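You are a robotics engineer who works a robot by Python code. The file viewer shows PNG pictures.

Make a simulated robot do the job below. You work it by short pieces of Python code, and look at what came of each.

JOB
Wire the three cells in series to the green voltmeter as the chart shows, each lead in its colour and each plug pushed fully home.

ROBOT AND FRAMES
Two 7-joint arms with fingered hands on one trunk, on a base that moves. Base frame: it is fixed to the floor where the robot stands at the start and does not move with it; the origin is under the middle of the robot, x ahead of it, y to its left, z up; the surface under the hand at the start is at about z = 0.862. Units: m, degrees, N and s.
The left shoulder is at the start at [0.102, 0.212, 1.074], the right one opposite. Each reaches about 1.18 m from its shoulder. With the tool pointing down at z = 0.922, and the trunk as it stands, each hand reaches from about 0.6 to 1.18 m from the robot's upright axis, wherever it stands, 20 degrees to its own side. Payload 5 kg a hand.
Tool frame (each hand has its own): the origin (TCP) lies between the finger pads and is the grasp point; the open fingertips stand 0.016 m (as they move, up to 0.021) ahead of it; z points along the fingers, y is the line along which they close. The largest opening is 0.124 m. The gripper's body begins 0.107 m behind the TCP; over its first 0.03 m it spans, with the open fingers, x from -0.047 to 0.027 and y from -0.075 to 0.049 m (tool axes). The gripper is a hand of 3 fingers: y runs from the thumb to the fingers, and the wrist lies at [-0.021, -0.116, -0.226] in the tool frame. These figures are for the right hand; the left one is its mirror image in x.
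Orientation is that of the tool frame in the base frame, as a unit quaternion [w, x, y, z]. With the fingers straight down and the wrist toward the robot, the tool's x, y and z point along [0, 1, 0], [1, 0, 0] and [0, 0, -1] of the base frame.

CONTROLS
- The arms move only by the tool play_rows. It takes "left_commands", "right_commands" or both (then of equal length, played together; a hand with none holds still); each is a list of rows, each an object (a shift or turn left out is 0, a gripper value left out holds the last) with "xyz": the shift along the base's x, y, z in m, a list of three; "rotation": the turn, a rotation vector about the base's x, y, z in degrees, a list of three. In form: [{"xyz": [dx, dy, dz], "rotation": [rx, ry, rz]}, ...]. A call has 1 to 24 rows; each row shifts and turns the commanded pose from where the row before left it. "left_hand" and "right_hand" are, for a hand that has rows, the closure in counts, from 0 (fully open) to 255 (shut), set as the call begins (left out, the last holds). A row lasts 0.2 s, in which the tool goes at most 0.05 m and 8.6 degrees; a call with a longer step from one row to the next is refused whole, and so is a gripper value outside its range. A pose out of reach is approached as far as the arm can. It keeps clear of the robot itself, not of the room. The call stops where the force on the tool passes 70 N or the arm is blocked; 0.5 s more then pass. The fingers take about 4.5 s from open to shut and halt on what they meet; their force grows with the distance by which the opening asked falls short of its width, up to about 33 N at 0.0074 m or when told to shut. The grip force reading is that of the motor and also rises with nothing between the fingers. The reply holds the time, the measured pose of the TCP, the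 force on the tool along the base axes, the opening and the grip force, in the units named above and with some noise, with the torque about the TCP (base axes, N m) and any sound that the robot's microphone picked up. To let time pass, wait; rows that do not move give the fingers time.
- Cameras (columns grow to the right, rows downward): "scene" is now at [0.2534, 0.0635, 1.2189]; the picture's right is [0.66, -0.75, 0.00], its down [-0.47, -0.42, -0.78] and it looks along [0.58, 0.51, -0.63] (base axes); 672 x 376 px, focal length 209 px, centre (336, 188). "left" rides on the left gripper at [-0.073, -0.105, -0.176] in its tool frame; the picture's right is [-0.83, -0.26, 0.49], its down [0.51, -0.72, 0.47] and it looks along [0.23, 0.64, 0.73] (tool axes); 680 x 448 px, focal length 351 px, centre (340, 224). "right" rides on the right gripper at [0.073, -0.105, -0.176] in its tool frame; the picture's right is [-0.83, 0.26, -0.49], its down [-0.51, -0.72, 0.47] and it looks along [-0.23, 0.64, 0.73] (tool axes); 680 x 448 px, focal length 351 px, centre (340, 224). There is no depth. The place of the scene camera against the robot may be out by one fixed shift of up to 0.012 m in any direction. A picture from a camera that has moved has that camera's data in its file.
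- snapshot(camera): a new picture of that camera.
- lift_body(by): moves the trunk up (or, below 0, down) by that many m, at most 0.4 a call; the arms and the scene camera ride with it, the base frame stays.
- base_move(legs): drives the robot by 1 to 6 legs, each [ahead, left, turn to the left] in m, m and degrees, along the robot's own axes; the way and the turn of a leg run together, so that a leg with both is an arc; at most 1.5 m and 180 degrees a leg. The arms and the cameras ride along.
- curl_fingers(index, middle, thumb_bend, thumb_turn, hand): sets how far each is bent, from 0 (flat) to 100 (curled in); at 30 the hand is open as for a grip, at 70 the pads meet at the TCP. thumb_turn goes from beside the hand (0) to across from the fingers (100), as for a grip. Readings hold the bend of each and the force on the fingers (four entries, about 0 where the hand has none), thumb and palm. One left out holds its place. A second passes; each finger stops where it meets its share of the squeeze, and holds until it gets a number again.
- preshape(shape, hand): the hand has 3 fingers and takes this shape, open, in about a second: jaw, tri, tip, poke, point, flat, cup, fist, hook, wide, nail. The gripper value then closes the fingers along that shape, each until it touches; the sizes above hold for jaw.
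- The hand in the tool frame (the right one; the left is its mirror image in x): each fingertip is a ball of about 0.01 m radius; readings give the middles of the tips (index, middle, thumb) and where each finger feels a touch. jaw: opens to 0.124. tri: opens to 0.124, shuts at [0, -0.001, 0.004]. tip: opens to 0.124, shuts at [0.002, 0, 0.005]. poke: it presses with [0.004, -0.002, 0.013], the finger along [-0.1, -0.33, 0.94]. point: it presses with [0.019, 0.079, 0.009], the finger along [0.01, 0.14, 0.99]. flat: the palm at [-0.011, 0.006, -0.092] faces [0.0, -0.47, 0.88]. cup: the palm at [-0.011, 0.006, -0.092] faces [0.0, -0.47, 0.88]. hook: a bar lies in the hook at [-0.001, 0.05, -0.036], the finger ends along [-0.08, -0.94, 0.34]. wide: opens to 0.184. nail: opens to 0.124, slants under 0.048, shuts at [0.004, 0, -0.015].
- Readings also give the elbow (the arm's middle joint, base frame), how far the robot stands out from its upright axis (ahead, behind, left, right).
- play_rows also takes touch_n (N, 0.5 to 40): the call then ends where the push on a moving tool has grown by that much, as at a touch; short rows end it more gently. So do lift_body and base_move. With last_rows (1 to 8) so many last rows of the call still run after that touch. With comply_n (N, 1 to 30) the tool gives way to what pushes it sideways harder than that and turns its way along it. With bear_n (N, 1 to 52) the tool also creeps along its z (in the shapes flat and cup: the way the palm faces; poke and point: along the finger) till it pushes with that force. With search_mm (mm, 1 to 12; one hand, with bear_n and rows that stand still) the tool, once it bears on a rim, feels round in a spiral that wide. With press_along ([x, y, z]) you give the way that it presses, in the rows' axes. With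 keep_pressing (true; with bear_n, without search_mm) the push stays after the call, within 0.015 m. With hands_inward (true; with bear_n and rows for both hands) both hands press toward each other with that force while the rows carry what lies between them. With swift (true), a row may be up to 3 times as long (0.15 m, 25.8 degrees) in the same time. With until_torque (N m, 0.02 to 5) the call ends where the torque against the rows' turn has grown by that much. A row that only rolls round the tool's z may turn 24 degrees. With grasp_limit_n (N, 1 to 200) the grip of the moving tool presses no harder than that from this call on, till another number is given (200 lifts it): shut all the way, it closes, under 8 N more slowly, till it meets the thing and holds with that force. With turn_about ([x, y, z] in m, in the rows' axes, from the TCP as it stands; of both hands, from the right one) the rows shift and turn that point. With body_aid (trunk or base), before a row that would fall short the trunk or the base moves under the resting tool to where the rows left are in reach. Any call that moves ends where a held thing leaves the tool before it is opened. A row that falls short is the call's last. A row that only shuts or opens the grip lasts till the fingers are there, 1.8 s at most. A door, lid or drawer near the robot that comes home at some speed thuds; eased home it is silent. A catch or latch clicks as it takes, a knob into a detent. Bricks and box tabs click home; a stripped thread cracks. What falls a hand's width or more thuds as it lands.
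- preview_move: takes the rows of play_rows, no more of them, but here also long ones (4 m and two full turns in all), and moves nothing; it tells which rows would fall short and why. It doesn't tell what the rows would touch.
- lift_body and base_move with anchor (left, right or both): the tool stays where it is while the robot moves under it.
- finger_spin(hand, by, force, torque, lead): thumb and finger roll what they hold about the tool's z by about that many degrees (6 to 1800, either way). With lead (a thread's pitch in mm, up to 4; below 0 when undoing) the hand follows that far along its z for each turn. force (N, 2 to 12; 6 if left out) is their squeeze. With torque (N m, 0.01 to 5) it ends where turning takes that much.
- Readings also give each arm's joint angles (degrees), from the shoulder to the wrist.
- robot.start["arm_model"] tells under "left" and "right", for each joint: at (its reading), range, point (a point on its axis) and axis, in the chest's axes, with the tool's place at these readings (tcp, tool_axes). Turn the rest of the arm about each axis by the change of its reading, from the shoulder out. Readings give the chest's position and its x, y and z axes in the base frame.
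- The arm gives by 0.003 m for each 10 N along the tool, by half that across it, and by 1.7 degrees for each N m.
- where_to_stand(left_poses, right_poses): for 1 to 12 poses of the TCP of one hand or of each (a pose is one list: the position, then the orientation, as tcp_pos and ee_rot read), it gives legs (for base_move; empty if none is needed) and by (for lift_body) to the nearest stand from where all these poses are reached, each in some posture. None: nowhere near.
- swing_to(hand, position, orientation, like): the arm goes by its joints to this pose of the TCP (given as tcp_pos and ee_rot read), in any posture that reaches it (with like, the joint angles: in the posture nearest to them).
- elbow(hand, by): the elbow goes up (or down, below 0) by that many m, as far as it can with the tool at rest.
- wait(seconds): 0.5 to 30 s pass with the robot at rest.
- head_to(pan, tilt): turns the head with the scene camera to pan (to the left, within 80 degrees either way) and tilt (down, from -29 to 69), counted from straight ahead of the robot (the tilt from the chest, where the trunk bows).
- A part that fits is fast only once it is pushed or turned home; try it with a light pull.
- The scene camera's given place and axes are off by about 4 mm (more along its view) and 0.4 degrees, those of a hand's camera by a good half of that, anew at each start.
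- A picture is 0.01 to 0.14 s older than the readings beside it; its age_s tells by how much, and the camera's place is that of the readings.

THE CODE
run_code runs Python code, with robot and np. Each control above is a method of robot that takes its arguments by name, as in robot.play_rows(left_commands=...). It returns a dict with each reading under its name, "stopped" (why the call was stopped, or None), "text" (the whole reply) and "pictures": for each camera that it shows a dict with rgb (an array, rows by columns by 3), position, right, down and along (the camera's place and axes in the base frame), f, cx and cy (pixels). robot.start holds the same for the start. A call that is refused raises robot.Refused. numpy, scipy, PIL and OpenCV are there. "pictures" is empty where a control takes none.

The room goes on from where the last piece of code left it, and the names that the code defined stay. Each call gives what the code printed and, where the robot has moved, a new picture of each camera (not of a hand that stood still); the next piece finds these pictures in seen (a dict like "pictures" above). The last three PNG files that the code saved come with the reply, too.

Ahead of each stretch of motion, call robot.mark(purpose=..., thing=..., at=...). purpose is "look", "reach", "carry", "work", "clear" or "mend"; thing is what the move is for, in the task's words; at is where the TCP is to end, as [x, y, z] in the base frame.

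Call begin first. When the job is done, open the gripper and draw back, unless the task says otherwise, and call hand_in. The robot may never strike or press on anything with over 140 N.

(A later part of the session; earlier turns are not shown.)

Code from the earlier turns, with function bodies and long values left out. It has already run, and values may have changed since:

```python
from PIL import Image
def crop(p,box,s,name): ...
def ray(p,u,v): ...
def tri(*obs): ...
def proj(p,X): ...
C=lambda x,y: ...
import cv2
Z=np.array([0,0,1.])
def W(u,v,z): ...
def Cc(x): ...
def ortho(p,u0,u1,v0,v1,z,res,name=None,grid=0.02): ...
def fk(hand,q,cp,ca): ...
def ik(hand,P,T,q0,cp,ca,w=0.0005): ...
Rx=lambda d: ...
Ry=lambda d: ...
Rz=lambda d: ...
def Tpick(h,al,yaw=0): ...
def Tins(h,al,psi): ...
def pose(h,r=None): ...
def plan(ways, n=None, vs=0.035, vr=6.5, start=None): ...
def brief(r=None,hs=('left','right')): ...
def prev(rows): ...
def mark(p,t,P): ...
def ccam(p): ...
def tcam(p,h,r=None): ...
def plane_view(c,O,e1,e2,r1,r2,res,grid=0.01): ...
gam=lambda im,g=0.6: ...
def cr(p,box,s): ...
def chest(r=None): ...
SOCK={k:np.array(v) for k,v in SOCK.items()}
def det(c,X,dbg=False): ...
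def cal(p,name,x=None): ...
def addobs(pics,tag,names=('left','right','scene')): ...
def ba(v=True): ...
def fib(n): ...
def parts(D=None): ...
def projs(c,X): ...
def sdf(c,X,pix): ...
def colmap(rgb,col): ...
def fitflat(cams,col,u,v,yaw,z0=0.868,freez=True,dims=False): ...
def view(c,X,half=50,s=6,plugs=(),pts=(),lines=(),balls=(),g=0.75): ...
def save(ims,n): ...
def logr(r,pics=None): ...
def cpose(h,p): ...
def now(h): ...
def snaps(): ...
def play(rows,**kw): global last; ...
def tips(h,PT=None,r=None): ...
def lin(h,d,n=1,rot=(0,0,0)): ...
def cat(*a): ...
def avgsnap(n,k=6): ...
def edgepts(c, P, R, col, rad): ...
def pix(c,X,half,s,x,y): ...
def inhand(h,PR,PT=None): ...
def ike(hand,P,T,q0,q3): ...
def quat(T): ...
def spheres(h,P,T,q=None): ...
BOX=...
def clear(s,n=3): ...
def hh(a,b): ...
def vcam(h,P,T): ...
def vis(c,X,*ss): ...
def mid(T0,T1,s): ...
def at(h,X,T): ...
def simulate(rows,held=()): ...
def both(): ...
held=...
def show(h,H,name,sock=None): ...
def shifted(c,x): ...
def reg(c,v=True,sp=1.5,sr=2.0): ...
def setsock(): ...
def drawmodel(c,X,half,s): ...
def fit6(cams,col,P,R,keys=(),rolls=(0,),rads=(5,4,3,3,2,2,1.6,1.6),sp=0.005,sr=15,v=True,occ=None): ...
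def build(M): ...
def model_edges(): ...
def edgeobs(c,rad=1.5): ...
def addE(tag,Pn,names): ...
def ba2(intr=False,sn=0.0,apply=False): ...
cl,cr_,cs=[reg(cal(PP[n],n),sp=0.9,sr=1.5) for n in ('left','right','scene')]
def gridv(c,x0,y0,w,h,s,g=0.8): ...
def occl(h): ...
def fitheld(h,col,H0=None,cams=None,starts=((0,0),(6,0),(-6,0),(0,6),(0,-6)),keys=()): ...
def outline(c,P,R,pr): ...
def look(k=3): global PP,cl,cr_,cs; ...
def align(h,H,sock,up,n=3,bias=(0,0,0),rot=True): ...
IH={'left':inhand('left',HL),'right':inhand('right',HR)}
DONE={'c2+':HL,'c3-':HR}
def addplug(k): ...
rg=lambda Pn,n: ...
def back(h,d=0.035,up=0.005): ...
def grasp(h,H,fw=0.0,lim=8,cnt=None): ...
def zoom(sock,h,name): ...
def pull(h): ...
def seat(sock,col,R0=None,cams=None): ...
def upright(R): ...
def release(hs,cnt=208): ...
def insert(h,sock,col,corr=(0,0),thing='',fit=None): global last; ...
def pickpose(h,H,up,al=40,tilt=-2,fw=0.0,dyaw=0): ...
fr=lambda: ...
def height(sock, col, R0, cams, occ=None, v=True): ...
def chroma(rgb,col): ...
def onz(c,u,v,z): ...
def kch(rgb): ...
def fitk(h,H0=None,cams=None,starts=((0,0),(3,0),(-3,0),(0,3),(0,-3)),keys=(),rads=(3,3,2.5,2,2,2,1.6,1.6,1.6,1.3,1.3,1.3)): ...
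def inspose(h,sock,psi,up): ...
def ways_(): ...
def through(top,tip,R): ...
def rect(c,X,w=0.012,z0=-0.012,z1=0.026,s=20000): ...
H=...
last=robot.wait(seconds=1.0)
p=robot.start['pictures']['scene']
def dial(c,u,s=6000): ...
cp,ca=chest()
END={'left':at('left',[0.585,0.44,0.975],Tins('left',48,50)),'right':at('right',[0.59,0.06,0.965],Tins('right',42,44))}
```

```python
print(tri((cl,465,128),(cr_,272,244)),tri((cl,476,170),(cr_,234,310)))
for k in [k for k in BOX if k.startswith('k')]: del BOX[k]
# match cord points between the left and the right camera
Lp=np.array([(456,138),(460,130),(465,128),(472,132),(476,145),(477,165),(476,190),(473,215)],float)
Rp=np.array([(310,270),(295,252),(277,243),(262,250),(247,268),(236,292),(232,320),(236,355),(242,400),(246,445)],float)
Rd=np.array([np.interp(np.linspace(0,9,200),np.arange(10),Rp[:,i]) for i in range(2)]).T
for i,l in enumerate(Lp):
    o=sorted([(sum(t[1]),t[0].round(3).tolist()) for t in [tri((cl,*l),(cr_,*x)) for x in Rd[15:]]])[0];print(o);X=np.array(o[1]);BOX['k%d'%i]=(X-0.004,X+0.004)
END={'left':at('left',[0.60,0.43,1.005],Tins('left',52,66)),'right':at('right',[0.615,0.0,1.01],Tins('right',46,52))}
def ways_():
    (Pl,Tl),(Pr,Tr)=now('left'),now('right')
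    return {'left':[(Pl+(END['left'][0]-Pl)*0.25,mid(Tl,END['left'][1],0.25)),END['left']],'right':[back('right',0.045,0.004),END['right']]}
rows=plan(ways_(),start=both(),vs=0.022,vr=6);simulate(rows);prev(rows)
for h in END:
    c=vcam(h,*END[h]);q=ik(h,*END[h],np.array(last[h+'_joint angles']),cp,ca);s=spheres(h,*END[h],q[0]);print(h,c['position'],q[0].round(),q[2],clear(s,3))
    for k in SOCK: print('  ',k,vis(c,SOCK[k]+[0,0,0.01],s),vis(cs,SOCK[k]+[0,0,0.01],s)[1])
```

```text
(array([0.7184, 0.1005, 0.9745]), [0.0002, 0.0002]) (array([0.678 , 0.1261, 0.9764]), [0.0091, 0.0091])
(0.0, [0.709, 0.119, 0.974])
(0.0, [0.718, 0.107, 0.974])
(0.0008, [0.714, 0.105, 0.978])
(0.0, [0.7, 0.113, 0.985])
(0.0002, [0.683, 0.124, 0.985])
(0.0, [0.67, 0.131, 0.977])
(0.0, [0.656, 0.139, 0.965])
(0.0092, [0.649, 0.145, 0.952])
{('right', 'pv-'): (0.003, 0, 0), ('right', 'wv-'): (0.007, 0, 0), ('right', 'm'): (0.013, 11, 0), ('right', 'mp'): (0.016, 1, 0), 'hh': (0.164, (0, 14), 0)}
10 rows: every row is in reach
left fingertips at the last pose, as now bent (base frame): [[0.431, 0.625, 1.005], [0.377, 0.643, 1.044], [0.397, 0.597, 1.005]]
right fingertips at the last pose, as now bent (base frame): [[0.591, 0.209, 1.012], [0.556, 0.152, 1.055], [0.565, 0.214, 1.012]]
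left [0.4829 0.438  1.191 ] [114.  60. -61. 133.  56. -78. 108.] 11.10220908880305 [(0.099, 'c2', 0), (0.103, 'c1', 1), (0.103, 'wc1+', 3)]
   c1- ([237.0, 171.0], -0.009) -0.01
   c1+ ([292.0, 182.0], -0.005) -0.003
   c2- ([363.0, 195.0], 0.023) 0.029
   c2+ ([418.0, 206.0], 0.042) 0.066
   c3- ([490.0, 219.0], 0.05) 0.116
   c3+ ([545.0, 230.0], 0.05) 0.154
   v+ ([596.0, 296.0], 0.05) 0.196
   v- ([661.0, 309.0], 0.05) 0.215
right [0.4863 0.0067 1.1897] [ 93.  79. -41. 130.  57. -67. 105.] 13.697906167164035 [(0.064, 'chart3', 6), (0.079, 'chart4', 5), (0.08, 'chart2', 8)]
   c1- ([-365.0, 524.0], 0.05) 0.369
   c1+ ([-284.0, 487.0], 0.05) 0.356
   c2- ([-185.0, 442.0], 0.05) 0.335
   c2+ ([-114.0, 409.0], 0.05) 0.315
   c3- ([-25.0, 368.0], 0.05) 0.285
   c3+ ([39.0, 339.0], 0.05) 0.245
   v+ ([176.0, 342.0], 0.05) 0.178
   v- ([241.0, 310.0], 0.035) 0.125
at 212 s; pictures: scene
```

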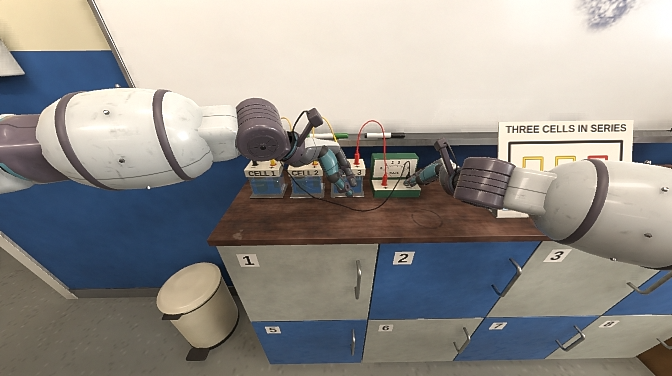

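```python
END={'left':at('left',[0.595,0.505,1.005],Tins('left',52,64)),'right':at('right',[0.59,0.01,1.015],Tins('right',48,54))}
for h in END:
    c=vcam(h,*END[h]);q=ik(h,*END[h],np.array(last[h+'_joint angles']),cp,ca);s=spheres(h,*END[h],q[0]);print(h,q[0].round(),q[2],clear(s,3),vis(c,SOCK['c1-' if h=='left' else 'v-']+[0,0,0.01],s))
rows=plan(ways_(),start=both(),vs=0.022,vr=6);w=simulate(rows);assert prev(rows)['text'].startswith('every row')
mark('clear','black lead, plug in voltmeter minus',END['right'][0])
release(['right'],cnt=210)
rows=plan(ways_(),start=both(),vs=0.022,vr=6)
r=play(rows,left_hand=150,right_hand=150)
look(8)
save([cv2.resize(cs['rgb'][90:260,200:672],None,fx=3.4,fy=3.4,interpolation=cv2.INTER_CUBIC)],'a.png')
hv=lambda c,k,hw,s:view(c,SOCK[k]+[0,0,0.02],hw,s,plugs=[(SOCK[k]+[0,0,0.016],upright(DONE[k][1]+1e-9))])
Image.fromarray(np.vstack([np.hstack([hv(cl,k,33,6) for k in ('c1-','c1+','c2-','c2+')]),np.hstack([hv(cl,'c3-',33,6),hv(cl,'c3+',33,6),hv(cr_,'v+',33,6),hv(cr_,'v-',33,6)])])).save('b.png')
```

```text
left [108.  69. -54. 133.  59. -74. 102.] 10.894911449331317 [(0.103, 'c1', 0), (0.105, 'wc1-', 3), (0.111, 'wc1+', 3)] ([319.0, 183.0], 0.007)
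right [ 96.  80. -42. 133.  60. -68. 104.] 11.135854797557187 [(0.089, 'chart3', 6), (0.099, 'chart2', 8), (0.103, 'chart4', 5)] ([246.0, 284.0], 0.035)
{('right', 'pv-'): (0.002, 0, 0), ('right', 'wv-'): (0.006, 0, 0), ('right', 'm'): (0.012, 11, 0), ('right', 'mp'): (0.015, 1, 0), 'hh': (0.165, (0, 14), 0)}
13 rows: every row is in reach
left fingertips at the last pose, as now bent (base frame): [[0.4, 0.695, 1.005], [0.346, 0.711, 1.044], [0.367, 0.665, 1.005]]
right fingertips at the last pose, as now bent (base frame): [[0.565, 0.21, 1.017], [0.531, 0.154, 1.063], [0.538, 0.214, 1.017]]
t 213.9 stopped: None
  >> right joints allow a turn about the tool's z of: [70.0, -360.0]
right P [0.7214 0.0828 0.9099] z [ 0.567  0.521 -0.637] y [ 0.695 -0.718  0.031] F [ 0.8 -0.2  0.5] M [-0.04 -0.01  0.03] w 0.0208 f 0.1 [0.0, 0.0, 0.0, 0.1, 0.0, 0.0]
    tips [[0.0023, 0.0215, 0.0067], [-0.0118, -0.0035, -0.0571], [0.0002, -0.0225, 0.0029]] q [120.1, 63.9, -87.8, 122.3, 28.0, -62.4, 137.2] elb [ 0.24 -0.32  1.05]
t 217.0 stopped: None
  >> left joints allow a turn about the tool's z of: [50.0, -100.0]
  >> right joints allow a turn about the tool's z of: [90.0, -50.0]
left P [0.5933 0.5101 1.0065] z [ 0.266 -0.557 -0.787] y [ 0.9    0.436 -0.003] F [ 0.8  1.  -0.8] M [-0.01  0.   -0.01] w 0.0476 f 0.0 [0.1, 0.0, 0.0, 0.1, 0.1, 0.0]
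    tips [[-0.0003, 0.0353, 0.0045], [0.013, -0.0047, -0.0572], [-0.0001, -0.0378, 0.0041]] q [143.0, 72.5, -93.6, 132.7, 61.6, -62.4, 108.5] elb [0.18 0.97 1.12]
right P [0.588  0.0075 1.0181] z [ 0.393  0.547 -0.739] y [ 0.81  -0.586 -0.003] F [-0.1  0.  -1.6] M [0.01 0.01 0.03] w 0.0498 f 0.1 [0.0, 0.0, 0.1, 0.0, 0.0, 0.0]
    tips [[0.0002, 0.0346, 0.006], [-0.0118, -0.0035, -0.0571], [-0.0004, -0.0367, 0.004]] q [133.4, 82.9, -82.8, 132.7, 60.5, -61.9, 108.0] elb [ 0.09 -0.37  1.09]
reg [-0.1  0.8 -0.7 -0.5  0.8  3.2] n 403 inl 392 mad 0.1
reg [-0.3  0.6  0.2  2.3  0.4 -0.5] n 213 inl 207 mad 0.1
reg [-0.2  0.   0.2  0.8  0.3 -0.1] n 496 inl 440 mad 0.11
at 217 s; pictures: scene, right, left, a.png, b.png
```

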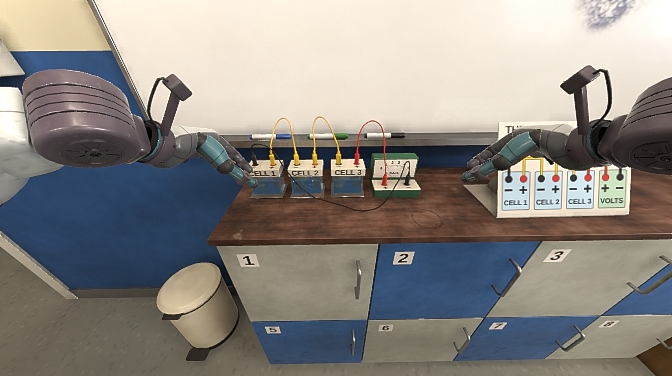

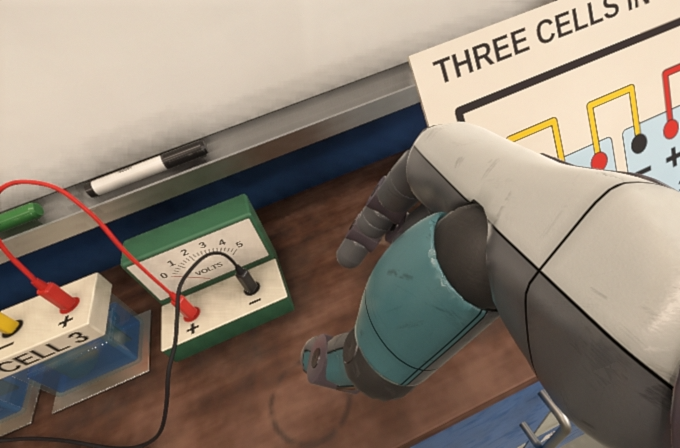

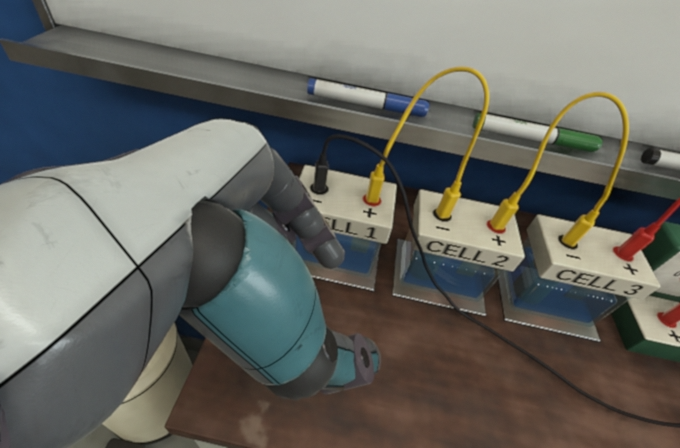

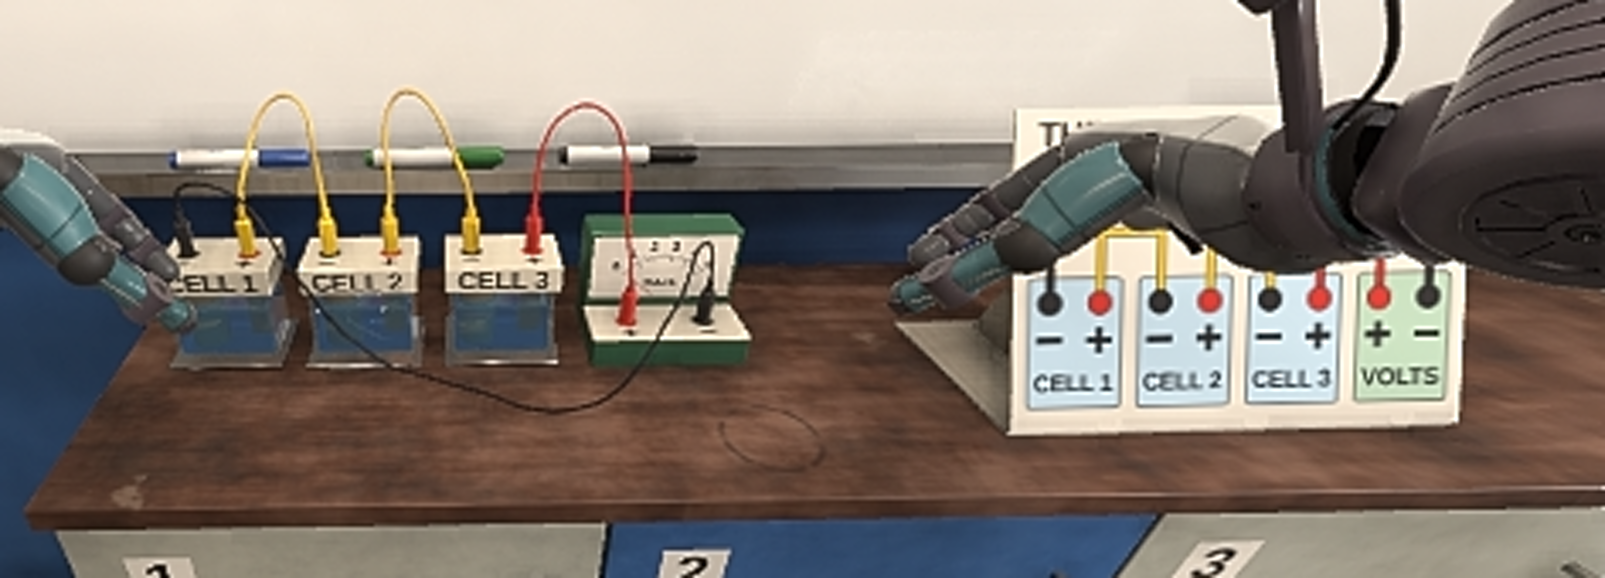

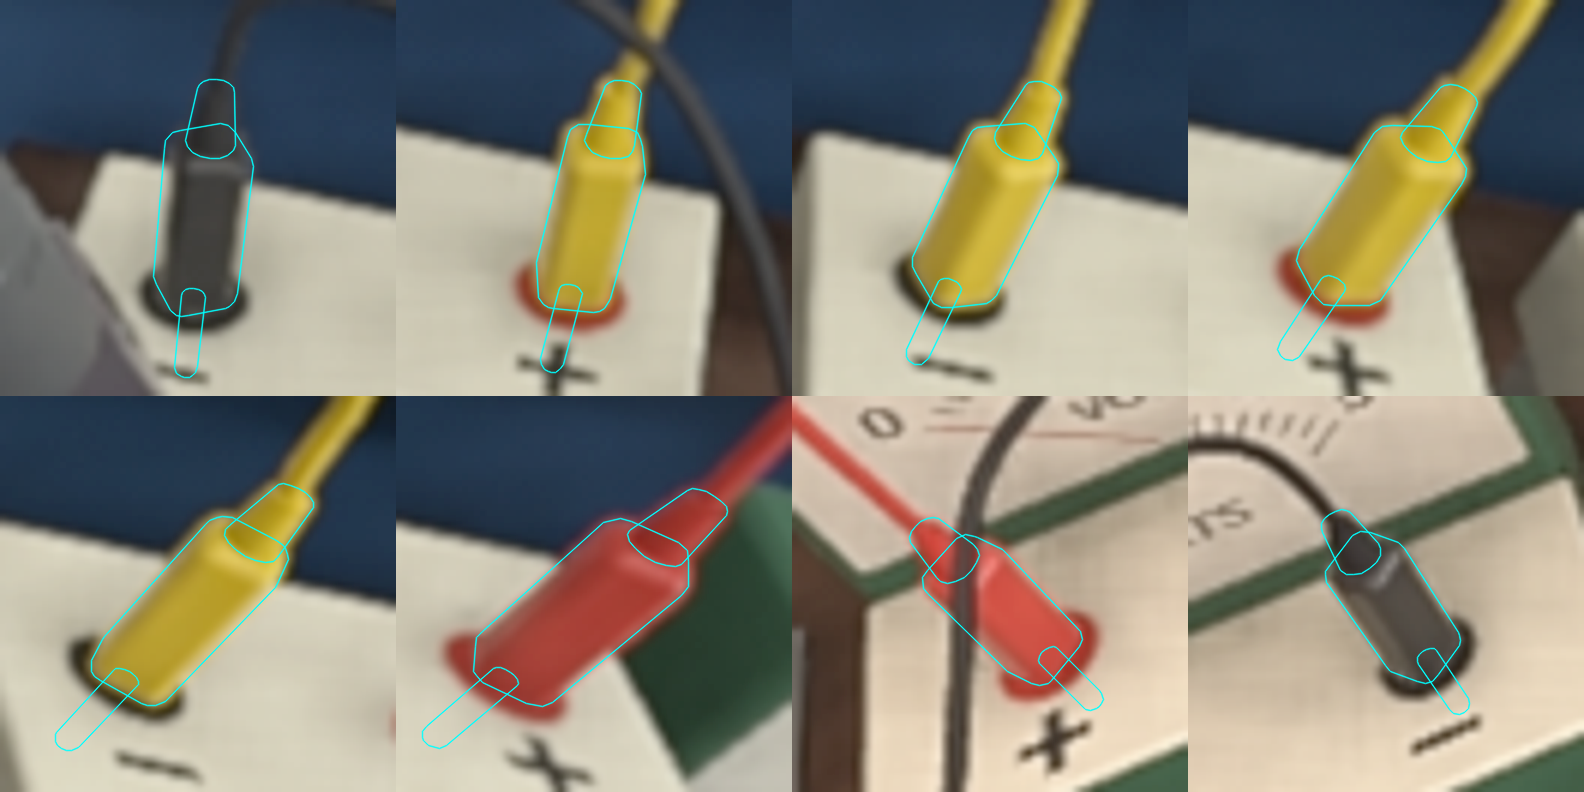

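```python
def rectc(c,X,w=0.012,z0=-0.012,z1=0.052,s=8000):
    d=X-c['position'];n=np.cross(d,Z);n/=np.linalg.norm(n)
    xs=np.arange(-w,w,1/s);zs=np.arange(z1,z0,-1/s);G_=X+xs[None,:,None]*n+zs[:,None,None]*Z
    uv=projs(c,G_.reshape(-1,3)).reshape(len(zs),len(xs),2).astype(np.float32)-0.5
    o=np.ascontiguousarray(gam(cv2.remap(np.ascontiguousarray(c['rgb']).astype(np.uint8),uv[...,0],uv[...,1],cv2.INTER_CUBIC),0.75))
    for z in (0,0.032,0.042): cv2.line(o,(0,int((z1-z)*s)),(o.shape[1],int((z1-z)*s)),(0,255,255),1)
    return o
ks=list(SOCK)
Image.fromarray(np.vstack([np.hstack([rectc(cl if k[0]=='c' else cr_,SOCK[k]) for k in ks]),np.hstack([rectc(cs,SOCK[k]) for k in ks])])).save('a.png')
for k in ('c1+','c2-','c2+','c3-'): height(k,'y',upright(DONE[k][1]+1e-9),[cl,cs])
```

```text
c1+ [(46.4, np.float64(1.0), 5), (60.9, np.float64(2.6), 5)]
c2- [(49.3, np.float64(0.8), 5), (72.4, np.float64(2.2), -10)]
c2+ [(48.4, np.float64(1.0), 10), (67.3, np.float64(4.0), -5)]
c3- [(46.8, np.float64(0.6), 5), (63.8, np.float64(3.4), -10)]
at 217 s; pictures: a.png
```

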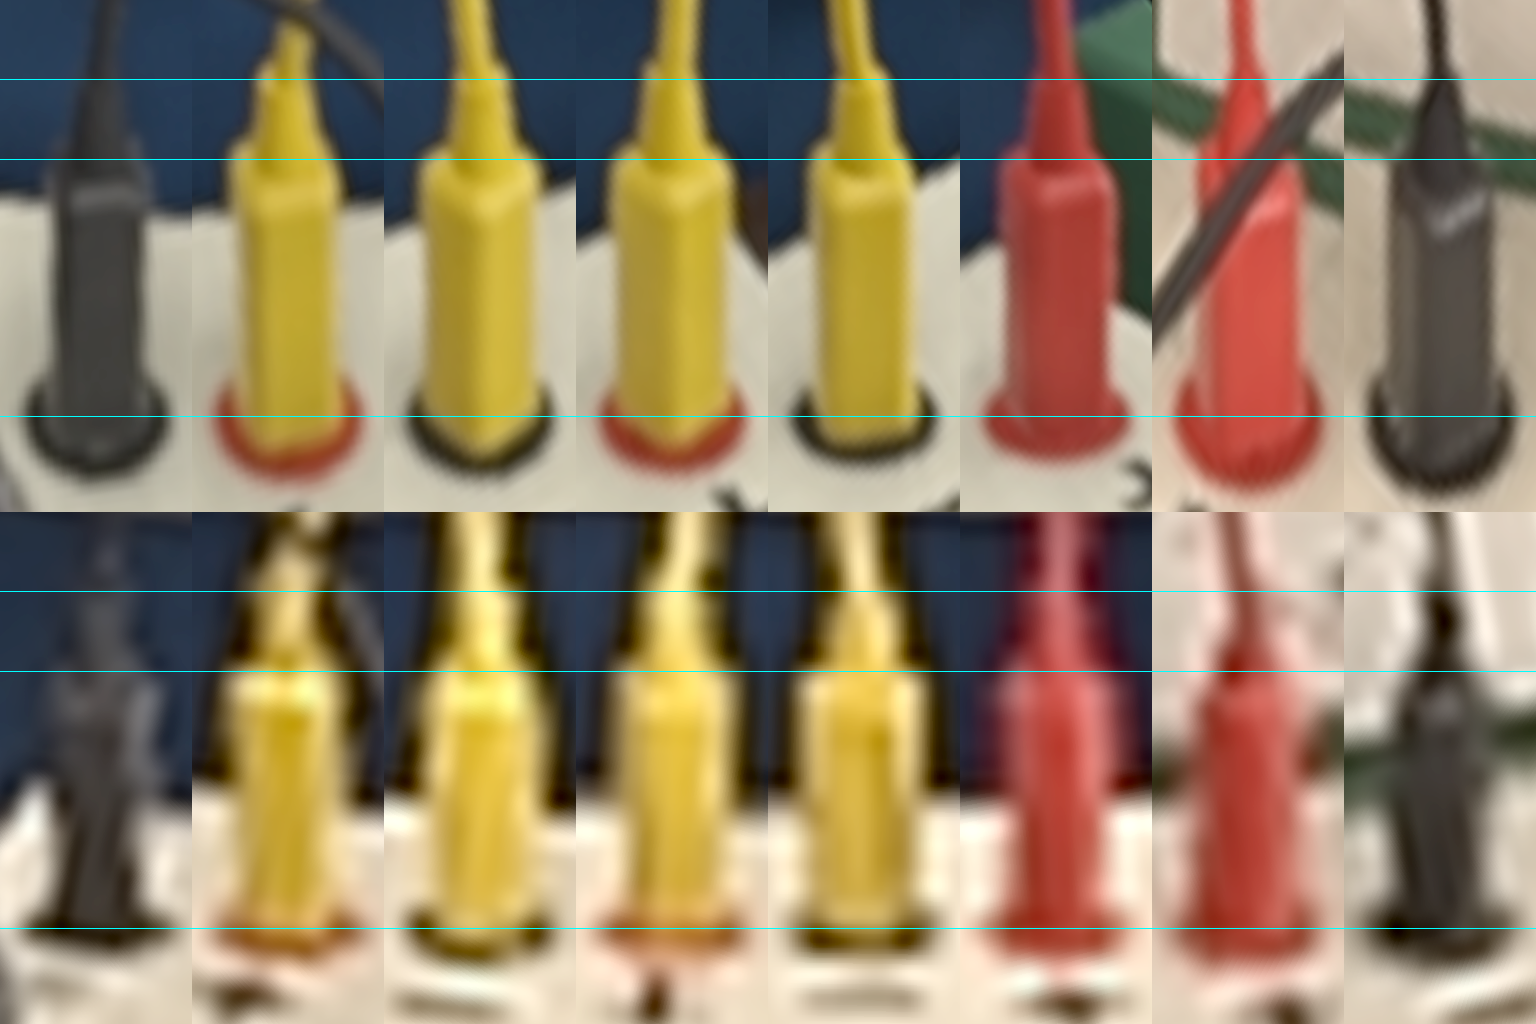

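Request:
hand_in()

```text
Handed in.
```

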